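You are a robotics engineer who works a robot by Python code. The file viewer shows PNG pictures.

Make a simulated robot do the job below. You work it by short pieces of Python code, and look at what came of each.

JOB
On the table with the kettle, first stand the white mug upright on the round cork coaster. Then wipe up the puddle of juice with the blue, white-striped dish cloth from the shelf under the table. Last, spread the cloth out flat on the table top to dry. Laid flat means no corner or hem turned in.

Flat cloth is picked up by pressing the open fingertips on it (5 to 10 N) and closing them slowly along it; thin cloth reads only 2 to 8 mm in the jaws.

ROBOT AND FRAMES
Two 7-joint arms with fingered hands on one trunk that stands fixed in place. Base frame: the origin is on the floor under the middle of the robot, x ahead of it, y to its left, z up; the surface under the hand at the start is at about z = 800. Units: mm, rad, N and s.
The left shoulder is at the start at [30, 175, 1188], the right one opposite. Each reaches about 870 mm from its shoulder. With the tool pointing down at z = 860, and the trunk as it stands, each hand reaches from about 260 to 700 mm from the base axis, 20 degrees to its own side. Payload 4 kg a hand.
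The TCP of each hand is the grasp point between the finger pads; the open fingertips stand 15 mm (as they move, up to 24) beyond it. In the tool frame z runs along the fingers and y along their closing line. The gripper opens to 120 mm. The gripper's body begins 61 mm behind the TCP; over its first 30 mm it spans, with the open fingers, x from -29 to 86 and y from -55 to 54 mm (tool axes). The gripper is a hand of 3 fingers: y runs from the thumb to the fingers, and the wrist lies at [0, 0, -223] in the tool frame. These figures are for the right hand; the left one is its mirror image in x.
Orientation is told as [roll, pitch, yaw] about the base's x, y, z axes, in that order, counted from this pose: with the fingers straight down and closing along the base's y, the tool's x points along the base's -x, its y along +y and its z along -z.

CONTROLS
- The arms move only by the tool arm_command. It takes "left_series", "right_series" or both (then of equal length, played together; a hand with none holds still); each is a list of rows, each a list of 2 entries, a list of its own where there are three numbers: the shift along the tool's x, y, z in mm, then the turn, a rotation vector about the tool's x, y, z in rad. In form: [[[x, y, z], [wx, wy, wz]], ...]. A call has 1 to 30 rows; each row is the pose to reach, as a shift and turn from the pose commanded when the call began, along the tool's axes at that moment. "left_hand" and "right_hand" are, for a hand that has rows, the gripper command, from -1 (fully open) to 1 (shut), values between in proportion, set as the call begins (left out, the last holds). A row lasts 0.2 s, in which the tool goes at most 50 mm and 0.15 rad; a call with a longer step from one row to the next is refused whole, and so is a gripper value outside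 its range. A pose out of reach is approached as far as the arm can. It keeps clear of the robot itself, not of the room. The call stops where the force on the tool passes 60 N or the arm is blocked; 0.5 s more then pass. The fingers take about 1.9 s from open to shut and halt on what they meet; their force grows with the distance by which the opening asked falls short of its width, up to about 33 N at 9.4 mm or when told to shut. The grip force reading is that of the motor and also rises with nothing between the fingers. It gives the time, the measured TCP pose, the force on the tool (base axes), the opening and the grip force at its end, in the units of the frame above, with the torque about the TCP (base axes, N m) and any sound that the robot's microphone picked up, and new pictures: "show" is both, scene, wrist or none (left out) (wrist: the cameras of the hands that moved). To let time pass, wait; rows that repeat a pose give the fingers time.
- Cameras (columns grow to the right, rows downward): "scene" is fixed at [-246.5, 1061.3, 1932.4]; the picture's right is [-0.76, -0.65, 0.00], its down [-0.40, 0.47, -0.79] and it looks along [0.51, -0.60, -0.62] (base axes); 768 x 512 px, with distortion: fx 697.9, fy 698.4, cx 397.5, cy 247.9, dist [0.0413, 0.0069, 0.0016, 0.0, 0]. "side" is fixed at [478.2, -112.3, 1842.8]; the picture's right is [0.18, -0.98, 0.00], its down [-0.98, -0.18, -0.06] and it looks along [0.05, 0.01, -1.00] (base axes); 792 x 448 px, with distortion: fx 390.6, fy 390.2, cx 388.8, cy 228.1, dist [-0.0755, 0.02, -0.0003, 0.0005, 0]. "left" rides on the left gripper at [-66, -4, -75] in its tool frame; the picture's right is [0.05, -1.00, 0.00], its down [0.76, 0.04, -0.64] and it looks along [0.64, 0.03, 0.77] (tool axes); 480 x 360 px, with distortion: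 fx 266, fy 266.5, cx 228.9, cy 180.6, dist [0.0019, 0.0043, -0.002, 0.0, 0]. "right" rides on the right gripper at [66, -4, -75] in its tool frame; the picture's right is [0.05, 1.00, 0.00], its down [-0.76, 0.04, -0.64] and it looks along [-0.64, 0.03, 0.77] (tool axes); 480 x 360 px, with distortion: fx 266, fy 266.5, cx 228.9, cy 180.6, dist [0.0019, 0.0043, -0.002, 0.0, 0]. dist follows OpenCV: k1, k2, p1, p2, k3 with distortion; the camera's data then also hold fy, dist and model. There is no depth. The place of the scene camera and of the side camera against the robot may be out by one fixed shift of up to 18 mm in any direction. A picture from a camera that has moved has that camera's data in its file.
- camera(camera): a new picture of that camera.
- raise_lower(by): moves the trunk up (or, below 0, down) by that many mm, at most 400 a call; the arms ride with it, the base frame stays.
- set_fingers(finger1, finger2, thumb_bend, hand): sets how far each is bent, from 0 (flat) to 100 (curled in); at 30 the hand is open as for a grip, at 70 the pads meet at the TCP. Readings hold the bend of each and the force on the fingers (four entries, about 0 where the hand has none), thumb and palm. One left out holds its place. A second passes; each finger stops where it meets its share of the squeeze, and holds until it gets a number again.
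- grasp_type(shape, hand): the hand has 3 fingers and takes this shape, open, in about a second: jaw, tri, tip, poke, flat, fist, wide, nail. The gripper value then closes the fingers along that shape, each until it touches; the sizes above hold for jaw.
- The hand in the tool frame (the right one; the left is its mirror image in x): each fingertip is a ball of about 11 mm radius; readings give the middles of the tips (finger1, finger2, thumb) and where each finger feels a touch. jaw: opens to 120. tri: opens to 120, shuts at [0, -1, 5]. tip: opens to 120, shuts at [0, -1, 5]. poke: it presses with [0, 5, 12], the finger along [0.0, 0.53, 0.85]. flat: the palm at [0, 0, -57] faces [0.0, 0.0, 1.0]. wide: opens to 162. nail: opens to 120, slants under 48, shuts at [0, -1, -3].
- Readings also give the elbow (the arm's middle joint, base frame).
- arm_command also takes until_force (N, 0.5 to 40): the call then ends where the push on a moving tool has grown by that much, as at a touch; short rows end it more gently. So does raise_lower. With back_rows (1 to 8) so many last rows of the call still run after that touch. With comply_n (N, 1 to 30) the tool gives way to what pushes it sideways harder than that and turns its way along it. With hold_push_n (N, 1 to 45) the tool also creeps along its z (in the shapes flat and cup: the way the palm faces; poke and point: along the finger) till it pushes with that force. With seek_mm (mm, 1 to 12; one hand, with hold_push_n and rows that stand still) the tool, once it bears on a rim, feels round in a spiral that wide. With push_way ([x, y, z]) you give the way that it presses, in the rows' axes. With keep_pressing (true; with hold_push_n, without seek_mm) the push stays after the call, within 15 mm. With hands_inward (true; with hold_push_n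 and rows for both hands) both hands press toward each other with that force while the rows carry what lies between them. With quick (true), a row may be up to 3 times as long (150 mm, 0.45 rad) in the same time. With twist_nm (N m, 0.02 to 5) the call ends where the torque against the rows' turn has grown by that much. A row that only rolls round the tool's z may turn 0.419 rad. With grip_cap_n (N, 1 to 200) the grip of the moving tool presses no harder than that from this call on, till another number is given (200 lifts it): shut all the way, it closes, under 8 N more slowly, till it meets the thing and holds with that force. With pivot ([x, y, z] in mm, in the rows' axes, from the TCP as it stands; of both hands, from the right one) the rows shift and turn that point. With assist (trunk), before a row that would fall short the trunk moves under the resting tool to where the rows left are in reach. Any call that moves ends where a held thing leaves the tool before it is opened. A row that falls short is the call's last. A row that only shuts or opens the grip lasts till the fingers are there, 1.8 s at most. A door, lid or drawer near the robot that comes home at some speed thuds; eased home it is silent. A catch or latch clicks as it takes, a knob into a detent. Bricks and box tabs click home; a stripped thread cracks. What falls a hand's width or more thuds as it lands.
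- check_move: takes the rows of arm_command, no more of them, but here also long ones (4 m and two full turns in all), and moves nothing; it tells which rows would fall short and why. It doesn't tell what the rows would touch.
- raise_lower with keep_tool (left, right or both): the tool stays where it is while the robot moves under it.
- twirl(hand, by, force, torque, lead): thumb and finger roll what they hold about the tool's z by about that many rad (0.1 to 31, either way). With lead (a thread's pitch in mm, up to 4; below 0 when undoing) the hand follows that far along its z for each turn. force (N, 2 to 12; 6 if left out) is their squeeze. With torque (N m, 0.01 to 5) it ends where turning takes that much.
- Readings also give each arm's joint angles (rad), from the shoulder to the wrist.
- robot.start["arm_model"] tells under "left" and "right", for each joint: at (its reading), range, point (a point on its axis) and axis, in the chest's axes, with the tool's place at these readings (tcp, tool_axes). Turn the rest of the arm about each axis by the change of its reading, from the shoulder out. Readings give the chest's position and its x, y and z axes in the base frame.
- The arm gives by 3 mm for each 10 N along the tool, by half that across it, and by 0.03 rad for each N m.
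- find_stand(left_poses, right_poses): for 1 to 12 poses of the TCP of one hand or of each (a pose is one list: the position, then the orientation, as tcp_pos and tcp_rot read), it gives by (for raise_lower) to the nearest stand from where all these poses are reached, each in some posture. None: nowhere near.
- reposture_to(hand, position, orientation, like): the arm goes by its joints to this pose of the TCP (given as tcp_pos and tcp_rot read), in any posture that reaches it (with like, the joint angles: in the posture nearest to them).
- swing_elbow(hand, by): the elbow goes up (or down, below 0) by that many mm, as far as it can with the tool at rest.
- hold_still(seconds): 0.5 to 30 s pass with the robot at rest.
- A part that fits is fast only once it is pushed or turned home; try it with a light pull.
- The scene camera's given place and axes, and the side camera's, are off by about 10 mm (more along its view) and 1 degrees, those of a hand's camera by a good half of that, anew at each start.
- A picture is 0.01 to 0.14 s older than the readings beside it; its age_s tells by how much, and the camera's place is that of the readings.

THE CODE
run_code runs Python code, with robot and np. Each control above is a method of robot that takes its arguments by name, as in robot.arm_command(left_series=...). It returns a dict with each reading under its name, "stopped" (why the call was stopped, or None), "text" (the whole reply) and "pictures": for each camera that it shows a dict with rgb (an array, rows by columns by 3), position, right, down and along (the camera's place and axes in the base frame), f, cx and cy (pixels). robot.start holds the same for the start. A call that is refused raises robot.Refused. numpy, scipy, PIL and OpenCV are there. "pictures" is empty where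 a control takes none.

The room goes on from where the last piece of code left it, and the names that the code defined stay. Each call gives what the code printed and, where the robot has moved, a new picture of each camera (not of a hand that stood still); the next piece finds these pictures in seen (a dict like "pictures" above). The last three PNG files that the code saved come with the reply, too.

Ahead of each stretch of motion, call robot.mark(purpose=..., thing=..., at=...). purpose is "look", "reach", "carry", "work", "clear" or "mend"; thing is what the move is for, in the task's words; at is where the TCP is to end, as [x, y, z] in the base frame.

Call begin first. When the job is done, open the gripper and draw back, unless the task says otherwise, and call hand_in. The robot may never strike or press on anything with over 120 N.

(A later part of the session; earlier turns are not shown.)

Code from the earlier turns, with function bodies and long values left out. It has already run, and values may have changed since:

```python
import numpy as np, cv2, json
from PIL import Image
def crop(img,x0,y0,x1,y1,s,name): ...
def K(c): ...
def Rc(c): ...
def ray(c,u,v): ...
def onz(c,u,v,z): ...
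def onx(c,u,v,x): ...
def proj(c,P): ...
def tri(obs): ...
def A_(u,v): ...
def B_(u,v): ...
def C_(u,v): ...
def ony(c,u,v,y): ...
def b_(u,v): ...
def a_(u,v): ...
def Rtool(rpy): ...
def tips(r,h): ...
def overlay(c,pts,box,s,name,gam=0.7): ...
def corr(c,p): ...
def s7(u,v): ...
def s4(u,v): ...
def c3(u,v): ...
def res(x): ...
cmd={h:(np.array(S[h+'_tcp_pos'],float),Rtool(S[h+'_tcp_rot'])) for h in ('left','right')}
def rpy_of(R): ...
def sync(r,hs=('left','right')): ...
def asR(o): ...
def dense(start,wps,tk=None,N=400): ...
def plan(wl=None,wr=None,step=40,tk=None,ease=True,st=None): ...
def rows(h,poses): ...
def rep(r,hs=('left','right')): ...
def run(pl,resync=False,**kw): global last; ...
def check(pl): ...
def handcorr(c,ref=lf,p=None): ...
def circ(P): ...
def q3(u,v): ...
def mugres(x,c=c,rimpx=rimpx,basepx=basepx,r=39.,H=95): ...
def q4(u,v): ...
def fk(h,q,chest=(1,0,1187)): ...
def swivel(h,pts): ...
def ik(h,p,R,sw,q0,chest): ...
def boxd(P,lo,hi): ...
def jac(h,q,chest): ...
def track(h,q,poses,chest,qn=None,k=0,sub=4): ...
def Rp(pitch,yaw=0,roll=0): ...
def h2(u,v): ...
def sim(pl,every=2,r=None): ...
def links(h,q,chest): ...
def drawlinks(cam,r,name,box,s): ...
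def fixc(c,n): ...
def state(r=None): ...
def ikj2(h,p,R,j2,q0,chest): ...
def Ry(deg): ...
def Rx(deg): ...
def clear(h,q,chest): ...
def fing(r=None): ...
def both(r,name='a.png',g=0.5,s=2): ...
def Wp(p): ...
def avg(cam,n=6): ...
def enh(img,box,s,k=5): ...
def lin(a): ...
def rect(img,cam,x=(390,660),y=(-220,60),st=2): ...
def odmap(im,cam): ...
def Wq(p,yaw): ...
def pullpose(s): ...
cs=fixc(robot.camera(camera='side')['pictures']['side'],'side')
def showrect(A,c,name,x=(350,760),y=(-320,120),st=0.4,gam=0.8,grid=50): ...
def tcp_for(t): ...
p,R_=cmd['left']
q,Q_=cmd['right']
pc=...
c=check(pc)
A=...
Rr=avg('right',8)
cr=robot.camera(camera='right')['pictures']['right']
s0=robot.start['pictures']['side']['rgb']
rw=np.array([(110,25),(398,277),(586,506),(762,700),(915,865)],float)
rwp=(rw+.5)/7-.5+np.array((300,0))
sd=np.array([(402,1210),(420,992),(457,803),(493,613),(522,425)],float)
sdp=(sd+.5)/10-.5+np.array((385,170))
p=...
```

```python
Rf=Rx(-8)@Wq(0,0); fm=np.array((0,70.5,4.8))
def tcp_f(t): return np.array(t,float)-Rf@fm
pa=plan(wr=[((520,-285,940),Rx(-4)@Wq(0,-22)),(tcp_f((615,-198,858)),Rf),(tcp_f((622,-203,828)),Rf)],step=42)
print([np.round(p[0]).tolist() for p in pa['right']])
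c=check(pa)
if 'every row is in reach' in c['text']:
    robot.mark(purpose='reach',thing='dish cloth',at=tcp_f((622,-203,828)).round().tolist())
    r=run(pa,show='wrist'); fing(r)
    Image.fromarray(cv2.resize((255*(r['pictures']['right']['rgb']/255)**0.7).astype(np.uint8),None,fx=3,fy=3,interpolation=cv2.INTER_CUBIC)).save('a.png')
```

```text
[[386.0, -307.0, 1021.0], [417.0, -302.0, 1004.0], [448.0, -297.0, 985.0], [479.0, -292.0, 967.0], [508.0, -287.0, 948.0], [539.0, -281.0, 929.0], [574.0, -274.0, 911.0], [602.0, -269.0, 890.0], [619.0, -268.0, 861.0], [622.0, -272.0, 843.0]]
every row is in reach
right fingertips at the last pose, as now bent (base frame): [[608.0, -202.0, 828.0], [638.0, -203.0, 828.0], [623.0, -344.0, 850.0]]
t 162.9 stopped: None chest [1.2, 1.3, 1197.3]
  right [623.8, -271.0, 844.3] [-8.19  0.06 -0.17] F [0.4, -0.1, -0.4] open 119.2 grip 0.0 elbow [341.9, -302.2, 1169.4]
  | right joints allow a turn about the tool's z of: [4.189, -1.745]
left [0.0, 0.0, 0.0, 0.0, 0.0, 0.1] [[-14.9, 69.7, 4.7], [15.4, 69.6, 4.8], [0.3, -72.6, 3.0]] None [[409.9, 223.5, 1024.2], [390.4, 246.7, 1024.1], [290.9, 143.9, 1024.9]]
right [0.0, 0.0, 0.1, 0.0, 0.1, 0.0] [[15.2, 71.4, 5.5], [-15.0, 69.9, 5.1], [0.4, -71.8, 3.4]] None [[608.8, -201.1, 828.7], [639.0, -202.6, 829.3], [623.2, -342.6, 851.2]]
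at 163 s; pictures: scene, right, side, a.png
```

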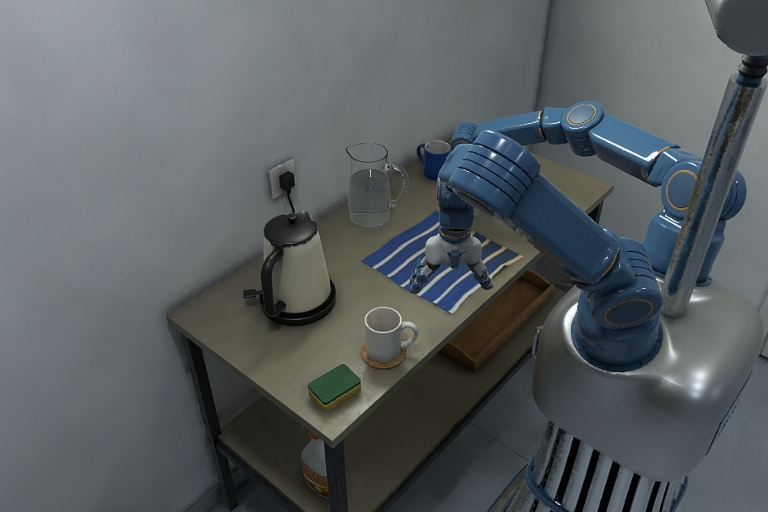

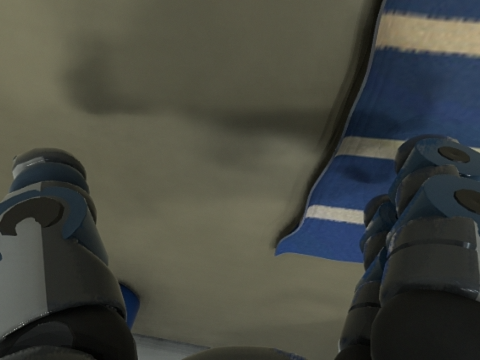

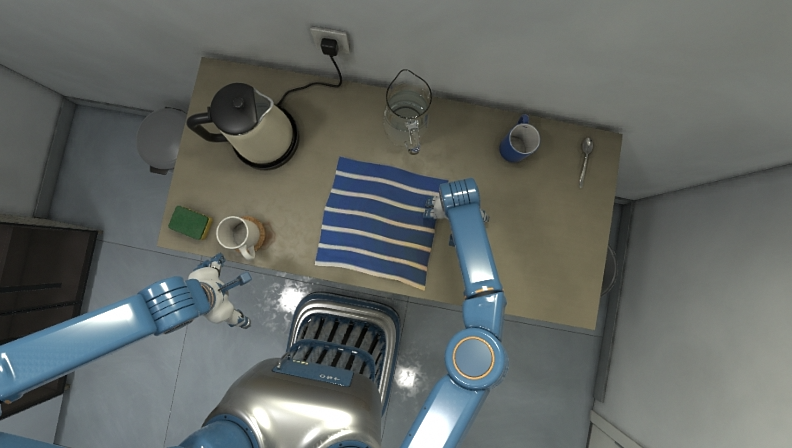

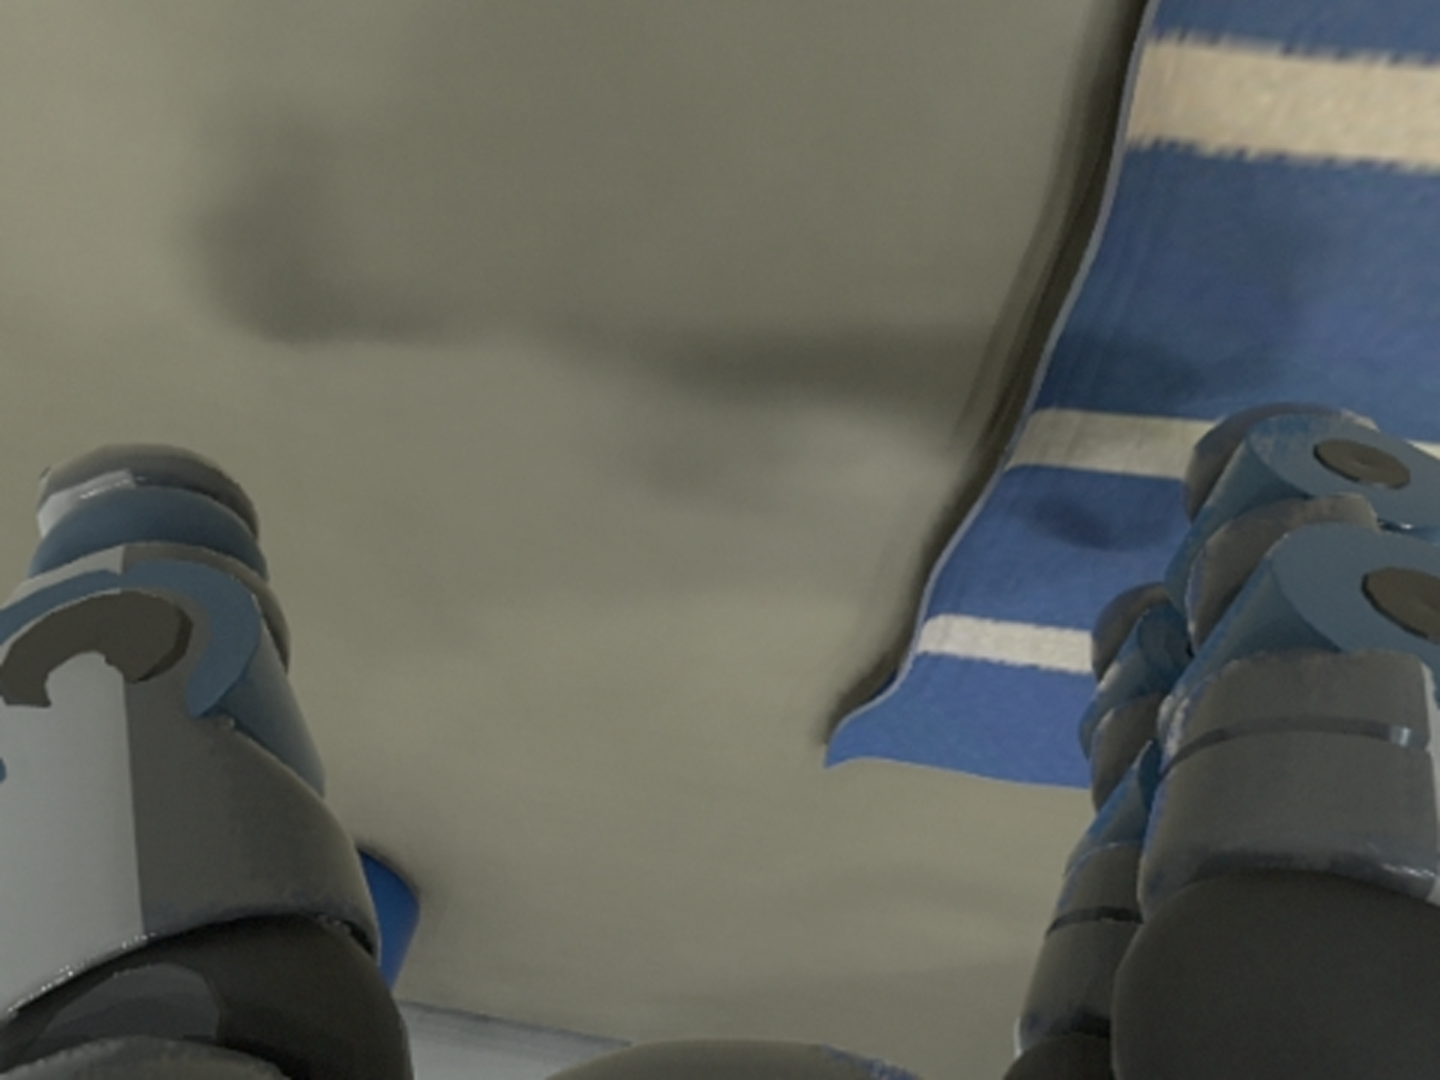

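```python
p,R_=cmd['right']
robot.mark(purpose='work',thing='dish cloth',at=(p+np.array((0,-35,-18))).round().tolist())
r=run({'right':[(p+np.array((0,a,b)),R_) for a,b in ((-4,-5),(-10,-10),(-15,-13),(-20,-15.5),(-25,-17.5))]},show='wrist'); fing(r)
i1=r['pictures']['right']['rgb']
p,R_=cmd['right']
r=run({'right':[(p+np.array((0,a,-1)),R_) for a in (0,0,-2,-5,-8,-10)]},hold_push_n=5,show='wrist',resync=True); fing(r)
i2=r['pictures']['right']['rgb']
Image.fromarray(cv2.resize((255*(np.hstack([i1,i2])/255)**0.7).astype(np.uint8),None,fx=2,fy=2,interpolation=cv2.INTER_CUBIC)).save('a.png')
A=avg('side',6); showrect(A,cs,'b.png')
```

```text
t 164.2 stopped: None chest [1.3, 1.0, 1197.3]
  right [622.2, -295.6, 825.8] [-8.08  0.06 -0.17] F [-0.1, 0.8, 0.1] open 119.2 grip 0.2 elbow [337.6, -303.8, 1157.0]
  | right joints allow a turn about the tool's z of: [4.363, -1.745]
left [0.1, 0.1, 0.0, 0.0, 0.0, 0.0] [[-14.9, 69.7, 4.7], [15.4, 69.6, 4.8], [0.3, -72.6, 3.0]] None [[410.0, 223.2, 1024.2], [390.5, 246.4, 1024.1], [291.0, 143.6, 1024.9]]
right [0.0, 0.1, 0.1, 0.0, 0.1, 0.0] [[15.2, 71.4, 5.5], [-15.0, 69.9, 5.1], [0.4, -71.8, 3.4]] None [[607.2, -225.6, 810.3], [637.4, -227.2, 810.9], [621.6, -367.2, 832.5]]
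t 165.9 stopped: None chest [0.1, 0.8, 1197.8]
  right [622.7, -306.3, 823.8] [-7.39 -0.06  0.  ] F [0.1, 1.5, 3.9] open 119.1 grip 0.1 elbow [332.3, -308.2, 1153.5]
  | right joints allow a turn about the tool's z of: [4.363, -1.571]
left [0.0, 0.0, 0.0, 0.1, 0.0, 0.1] [[-14.9, 69.7, 4.7], [15.4, 69.6, 4.8], [0.3, -72.6, 3.0]] None [[409.7, 223.5, 1024.3], [390.2, 246.6, 1024.2], [290.7, 143.9, 1025.0]]
right [0.1, 0.0, 0.1, 0.1, 0.0, 0.1] [[15.1, 69.9, 5.7], [-15.3, 72.3, 3.8], [0.4, -71.8, 3.4]] None [[607.6, -237.7, 809.1], [638.0, -235.1, 810.7], [622.3, -377.9, 829.7]]
at 166 s; pictures: scene, right, side, a.png, b.png
```

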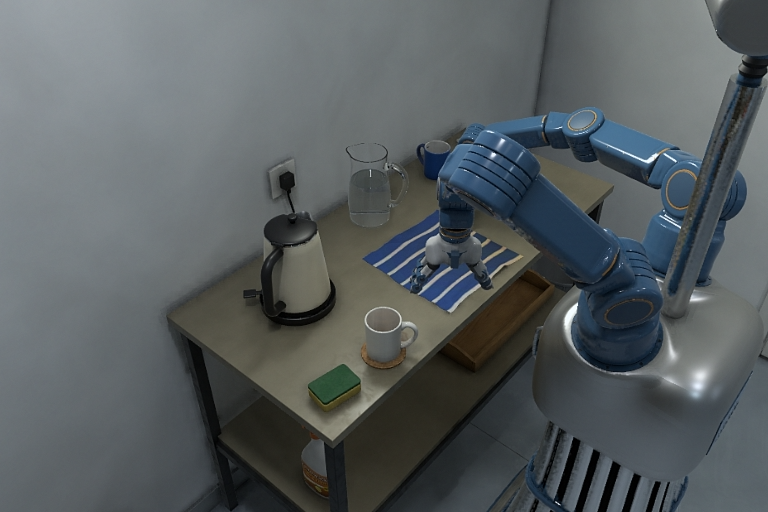

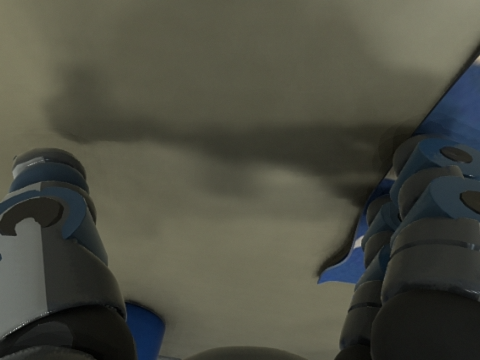

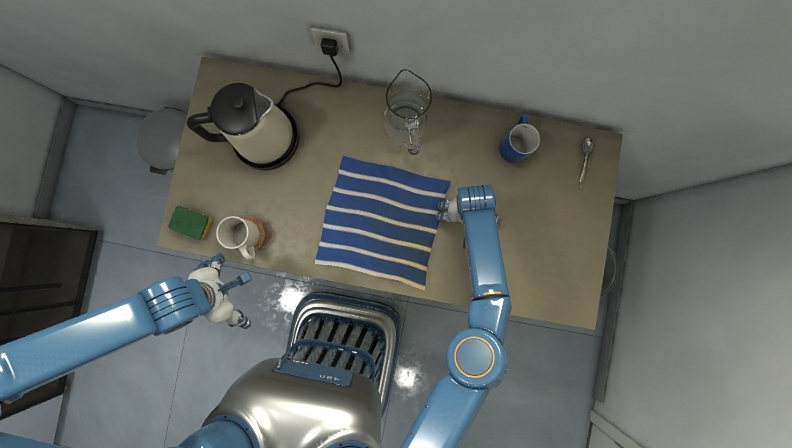

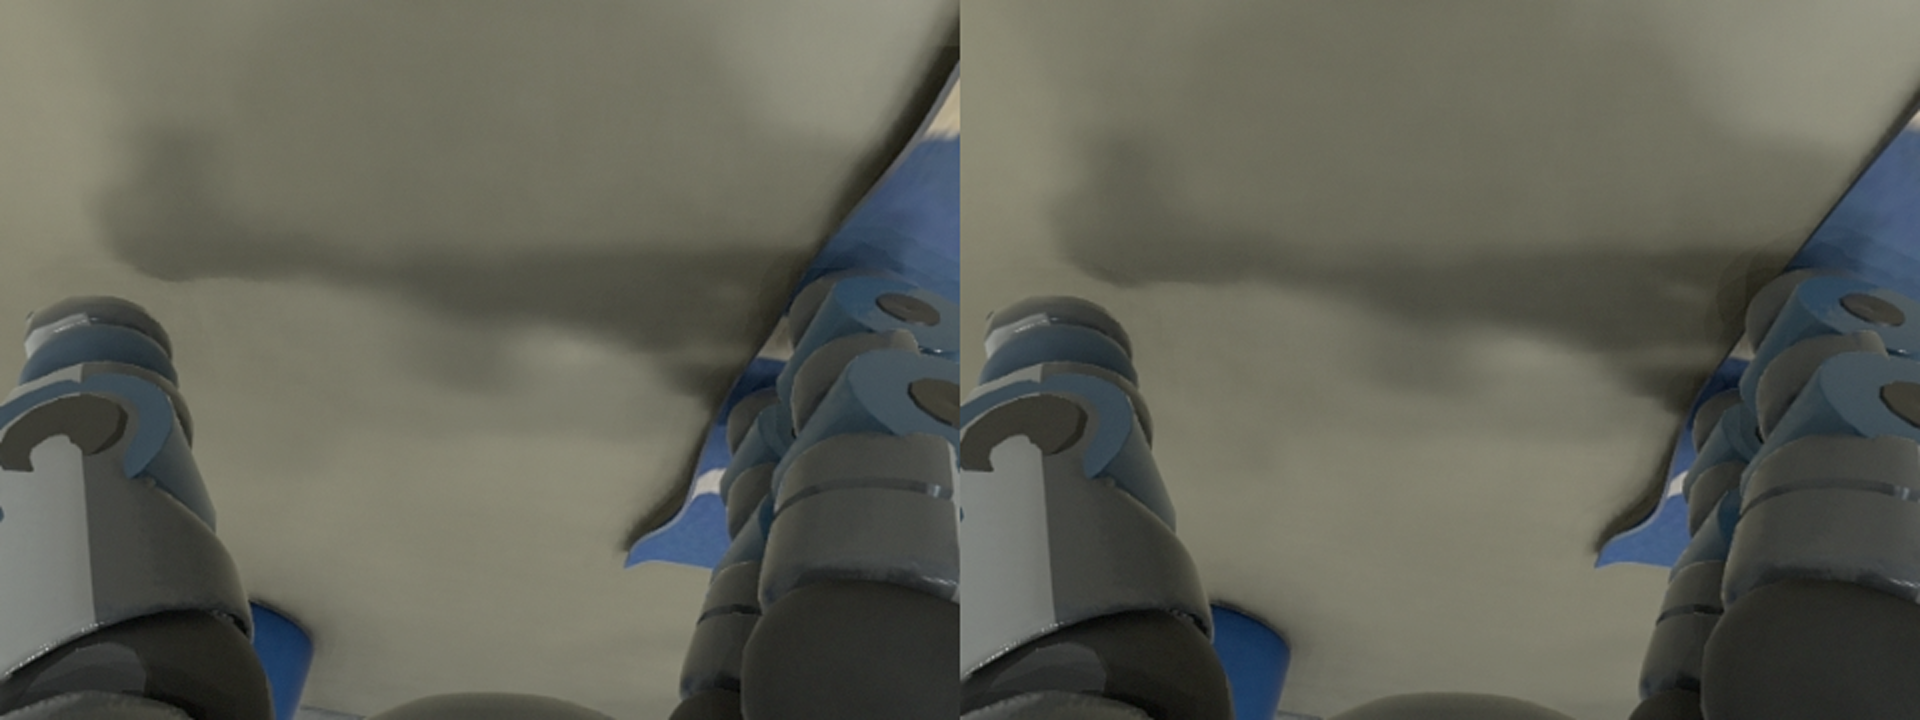

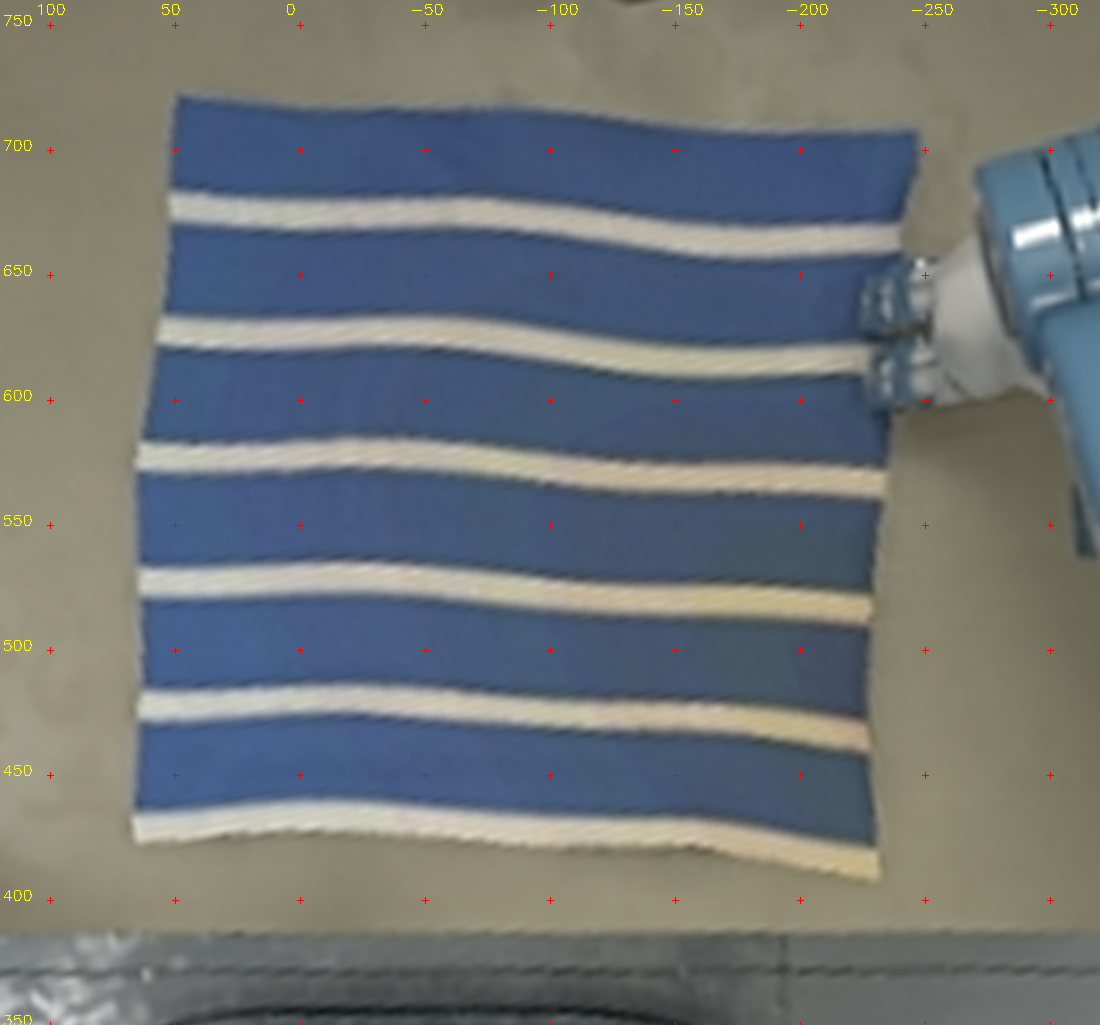

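```python
p,R_=cmd['right']
robot.mark(purpose='clear',thing='dish cloth',at=(p+np.array((-22,14,50))).round().tolist())
r=run({'right':[(p+np.array(d),R_) for d in ((0,0,4),(0,0,12),(-6,5,28),(-22,14,52))]},show='wrist',resync=True)
Rr=avg('right',5); cr=robot.camera(camera='right')['pictures']['right']
Image.fromarray(cv2.resize((255*(Rr/255)**0.7).astype(np.uint8)[:280,200:],None,fx=4,fy=4,interpolation=cv2.INTER_CUBIC)).save('a.png')
showrect(Rr,cr,'c.png',x=(500,730),y=(-280,-150),st=0.25,gam=0.7,grid=25)
A=avg('side',6); showrect(A,cs,'b.png'); print(cr['position'])
```

```text
t 167.3 stopped: None chest [1.1, 0.5, 1197.2]
  right [601.8, -292.7, 873.8] [-7.96  0.   -0.06] F [0.4, 0.0, -0.2] open 119.4 grip 0.0 elbow [321.0, -335.8, 1212.3]
  | right joints allow a turn about the tool's z of: [4.189, -1.745]
[ 536.3 -286.6  949.6]
at 167 s; pictures: scene, right, side, a.png, c.png, b.png
```

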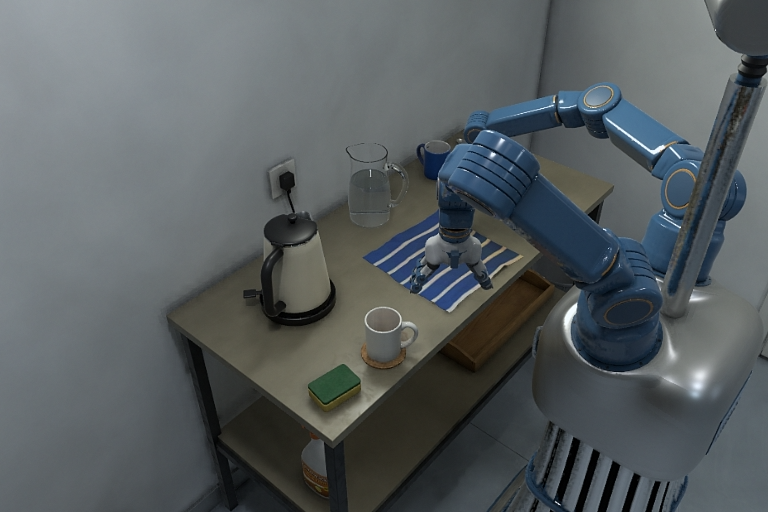

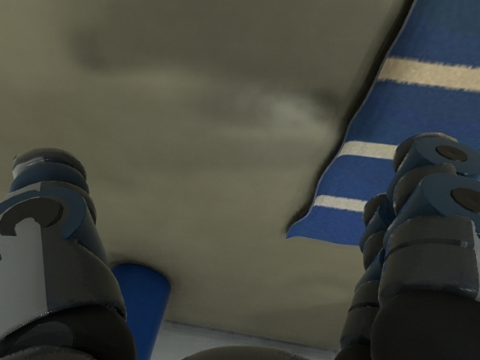

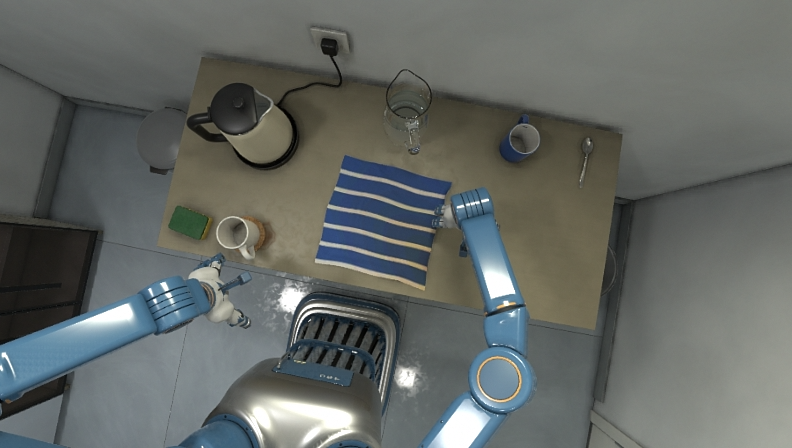

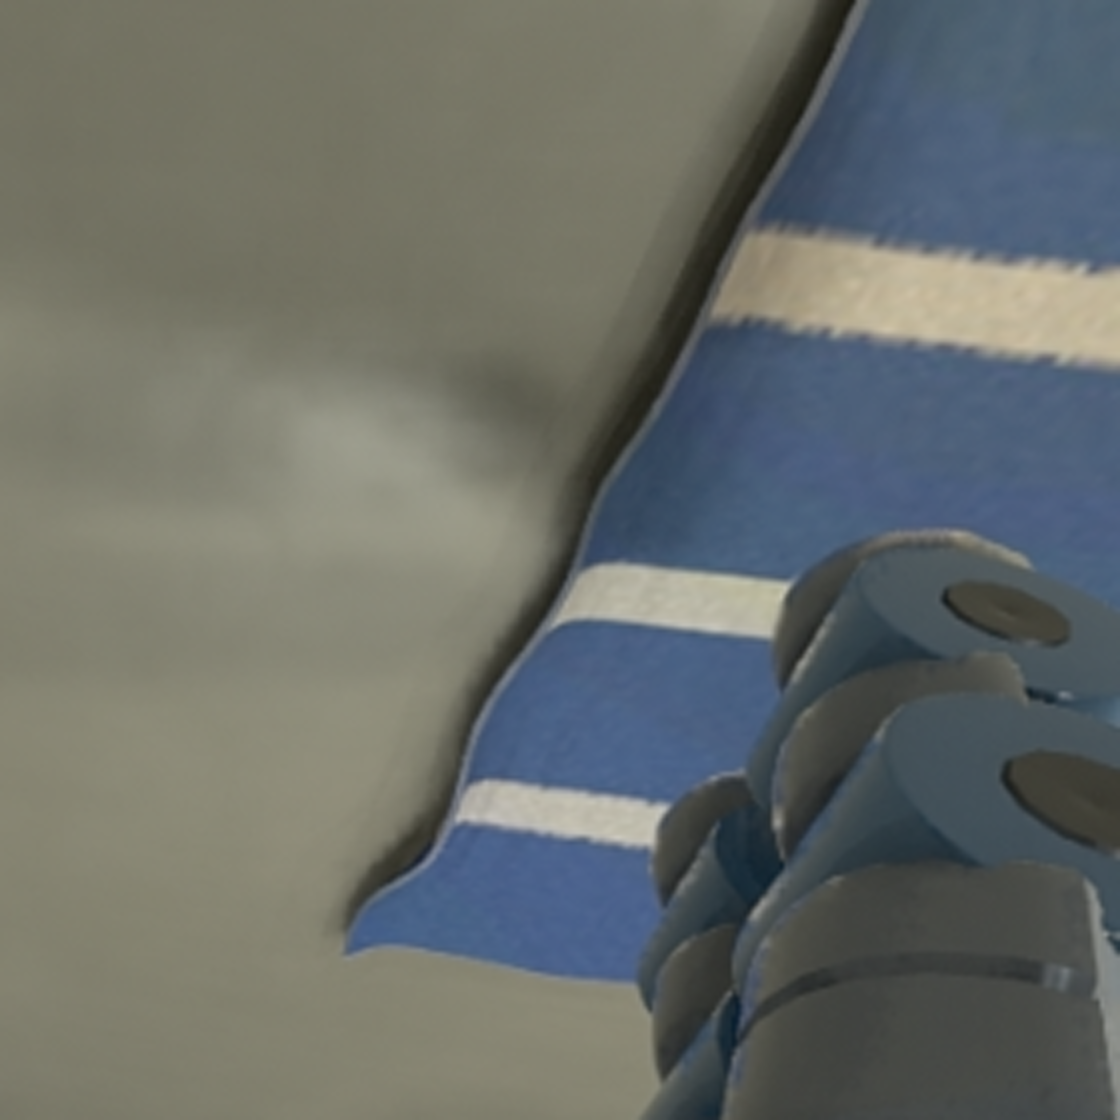

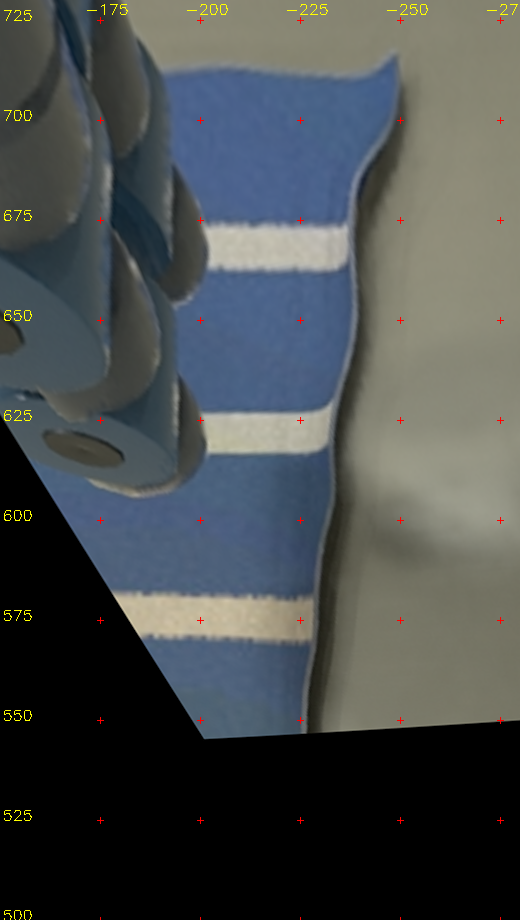

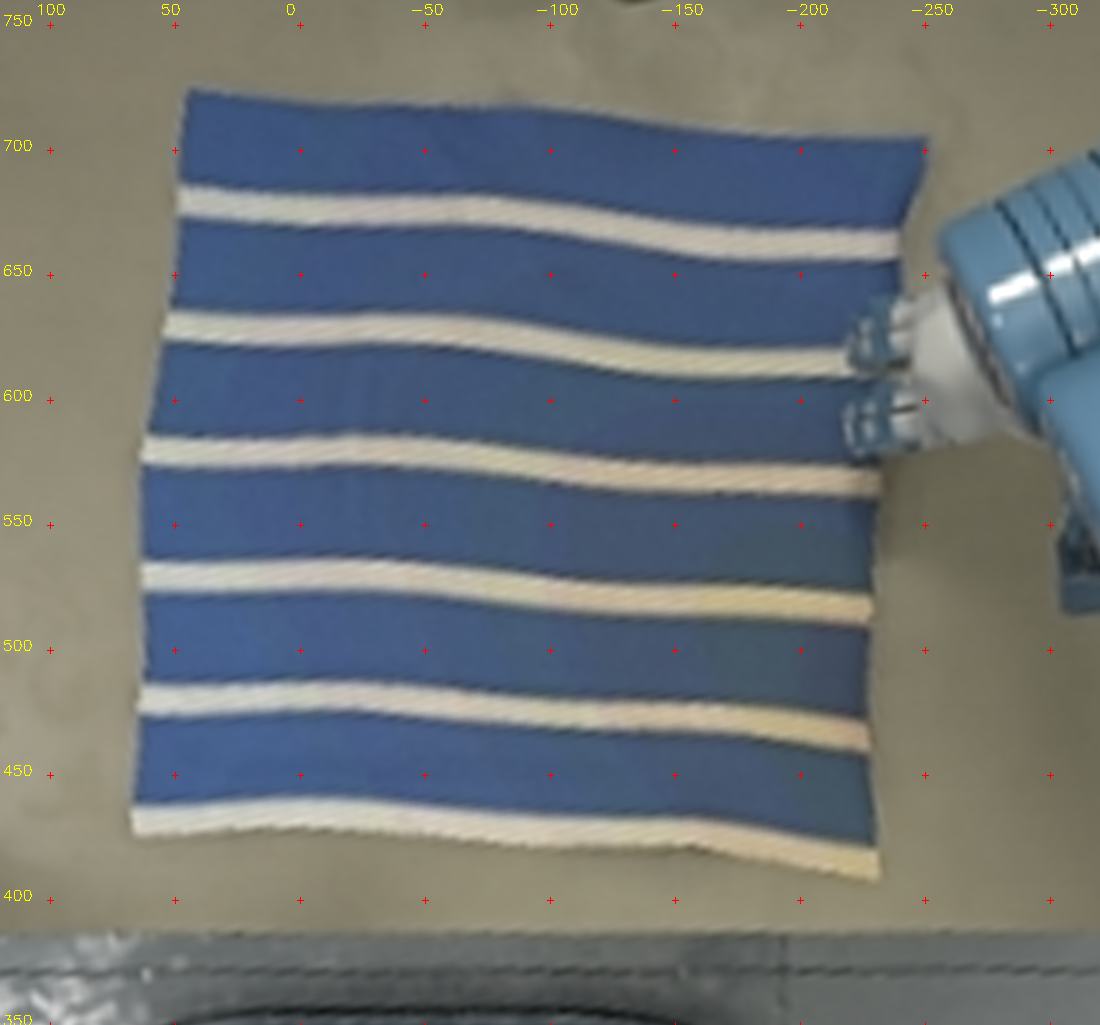

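```python
q,Q_=cmd['right']
pc=plan(wr=[((520,-305,950),Rx(-4)@Wq(0,0)),((400,-320,1020),Wq(0,0))],step=42)
c=check(pc)
if 'every row is in reach' in c['text']:
    robot.mark(purpose='clear',thing='dish cloth',at=[400,-320,1020])
    r=run(pc,show='wrist')
    A=avg('side',8); showrect(A,cs,'a.png',x=(350,800),y=(-320,340),st=0.5)
    S=avg('scene',8)
    Image.fromarray(cv2.resize((255*(S/255)**0.7).astype(np.uint8)[180:380,320:580],None,fx=6,fy=6,interpolation=cv2.INTER_CUBIC)).save('b.png')
    Rr=avg('right',5)
    Image.fromarray(cv2.resize((255*(Rr/255)**0.7).astype(np.uint8)[:220,240:],None,fx=5,fy=5,interpolation=cv2.INTER_CUBIC)).save('c.png')
```

```text
every row is in reach
right fingertips at the last pose, as now bent (base frame): [[384.0, -250.0, 1015.0], [414.0, -250.0, 1015.0], [399.0, -392.0, 1017.0]]
t 169.5 stopped: None chest [0.6, 0.6, 1197.5]
  right [397.5, -319.5, 1020.1] [-0.11 -0.17 -0.06] F [0.6, -0.4, 0.8] open 119.1 grip 0.1 elbow [143.3, -433.1, 1375.8]
  | right joints allow a turn about the tool's z of: [4.363, -2.094]
at 170 s; pictures: scene, right, side, a.png, b.png, c.png
```

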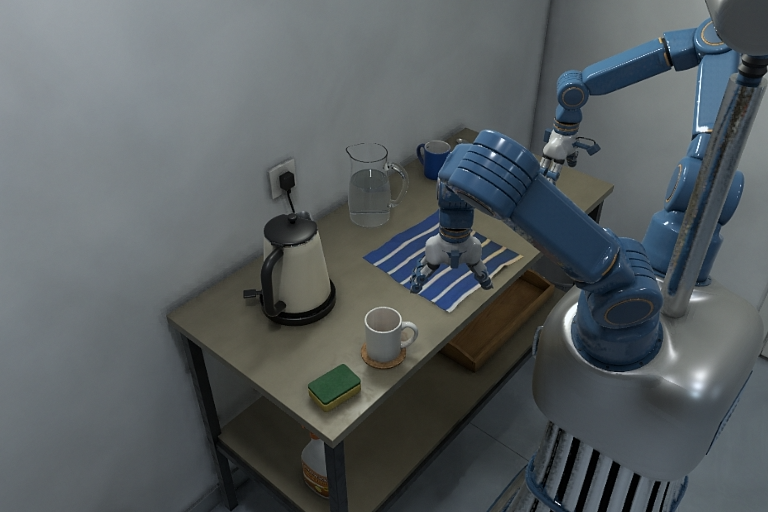

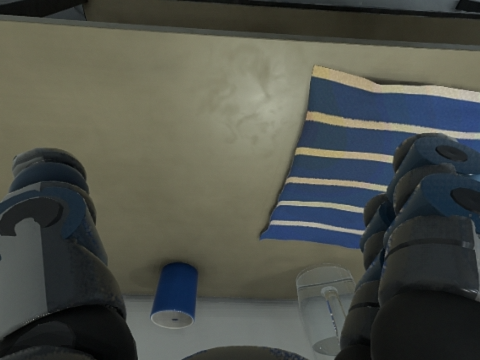

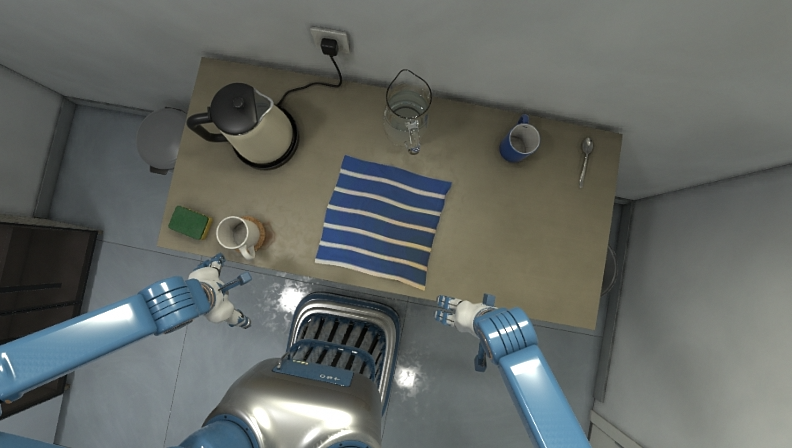

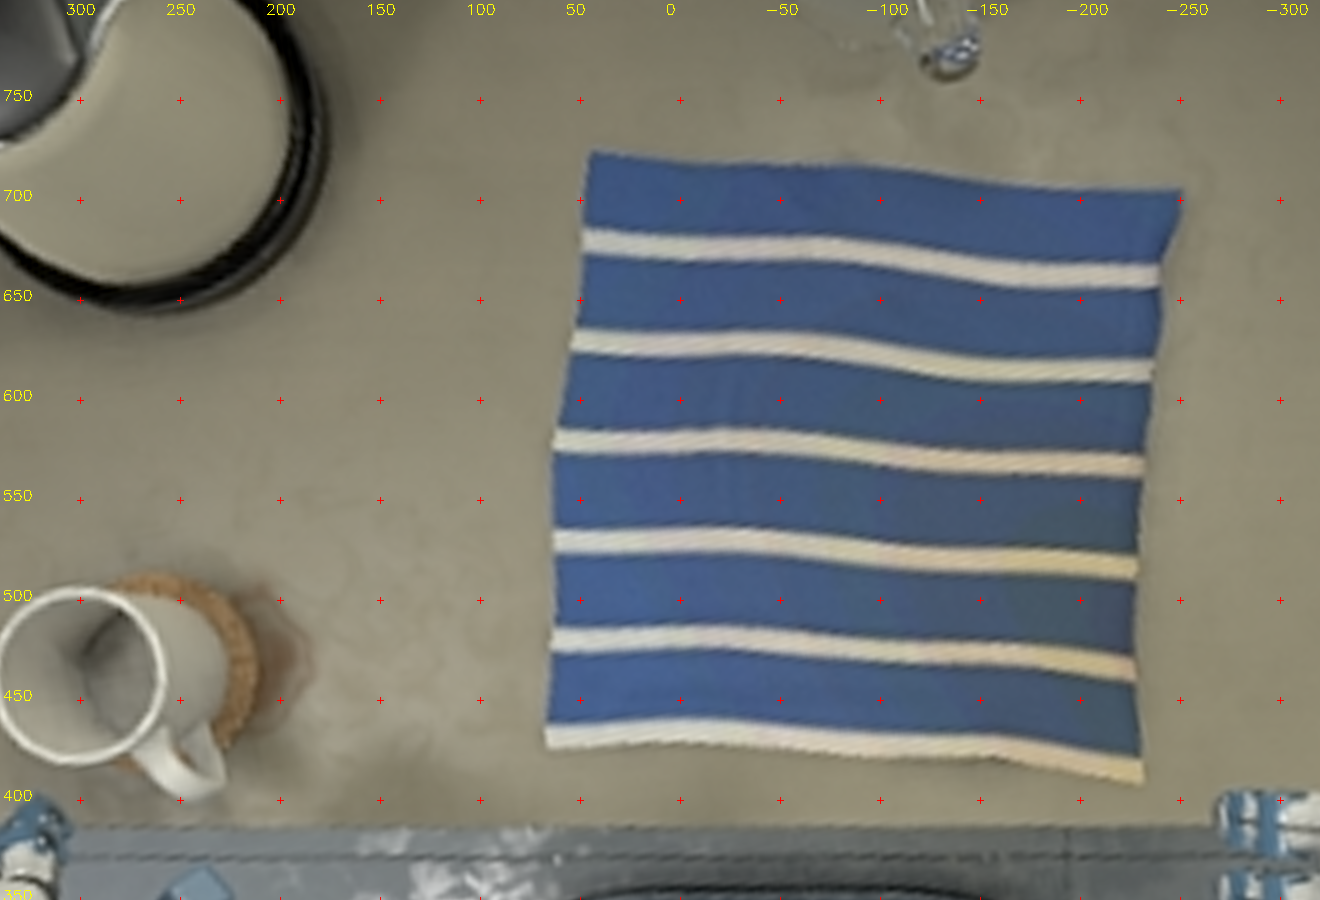

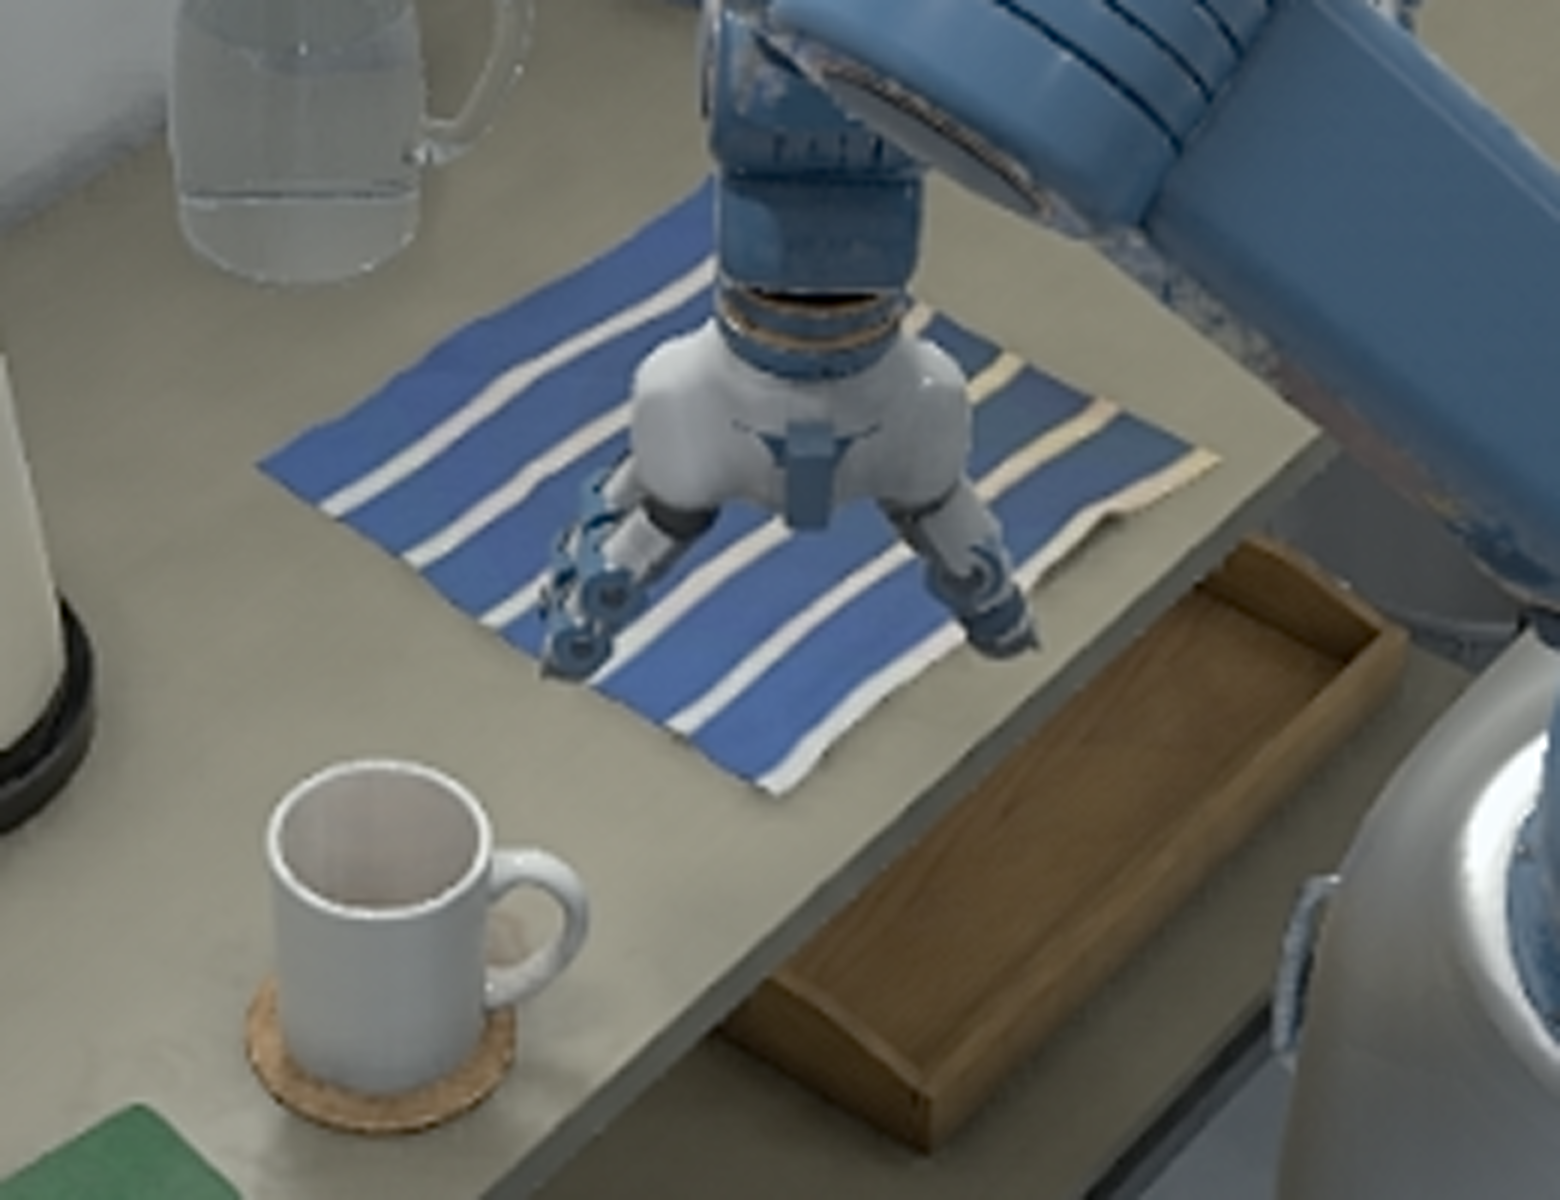

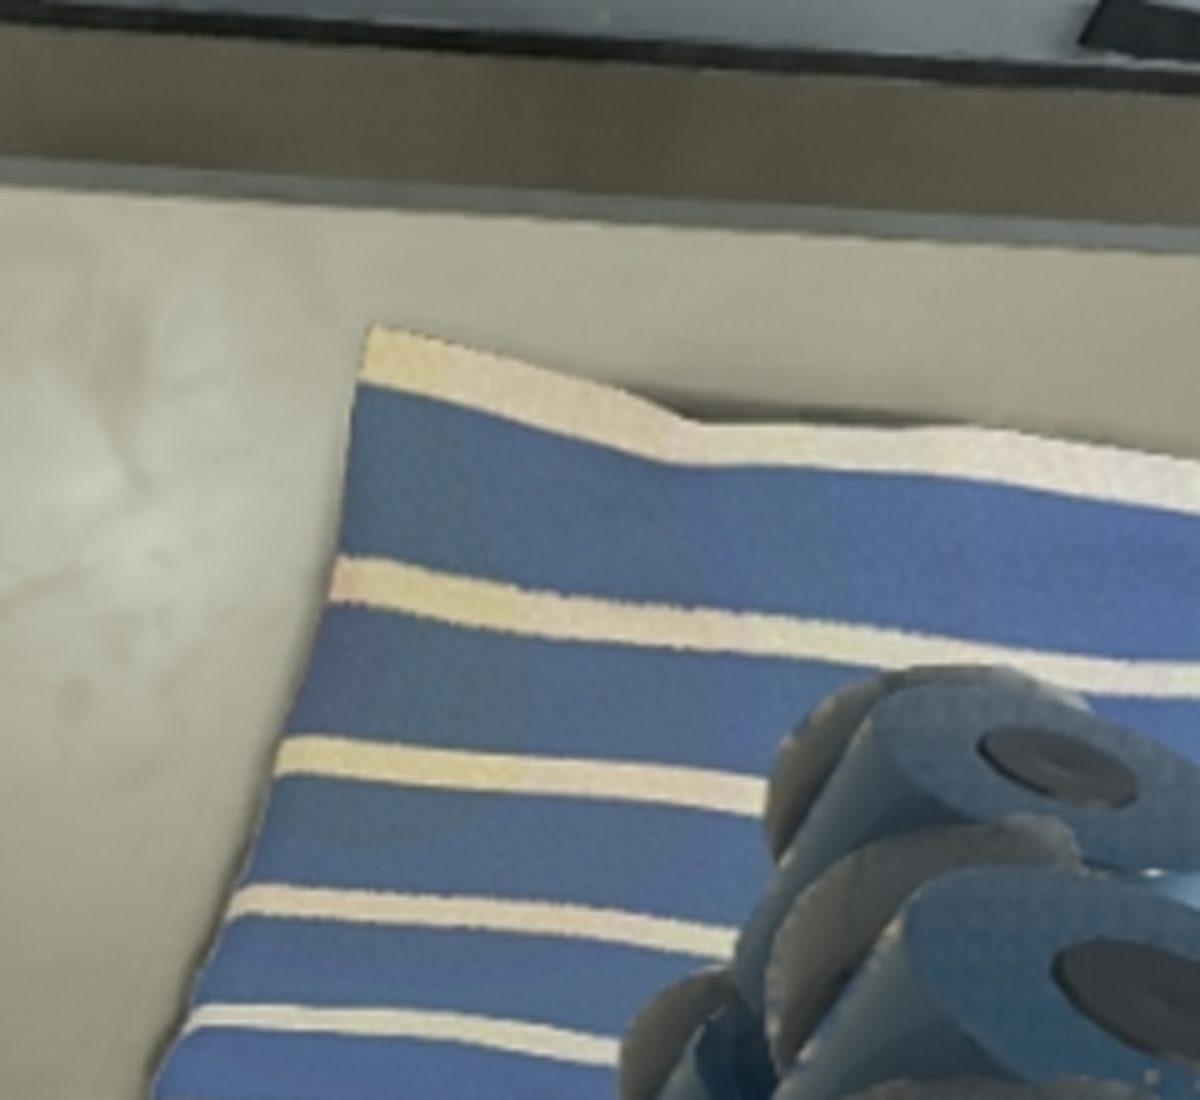

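Request:
hand_in()

```text
Handed in.
```

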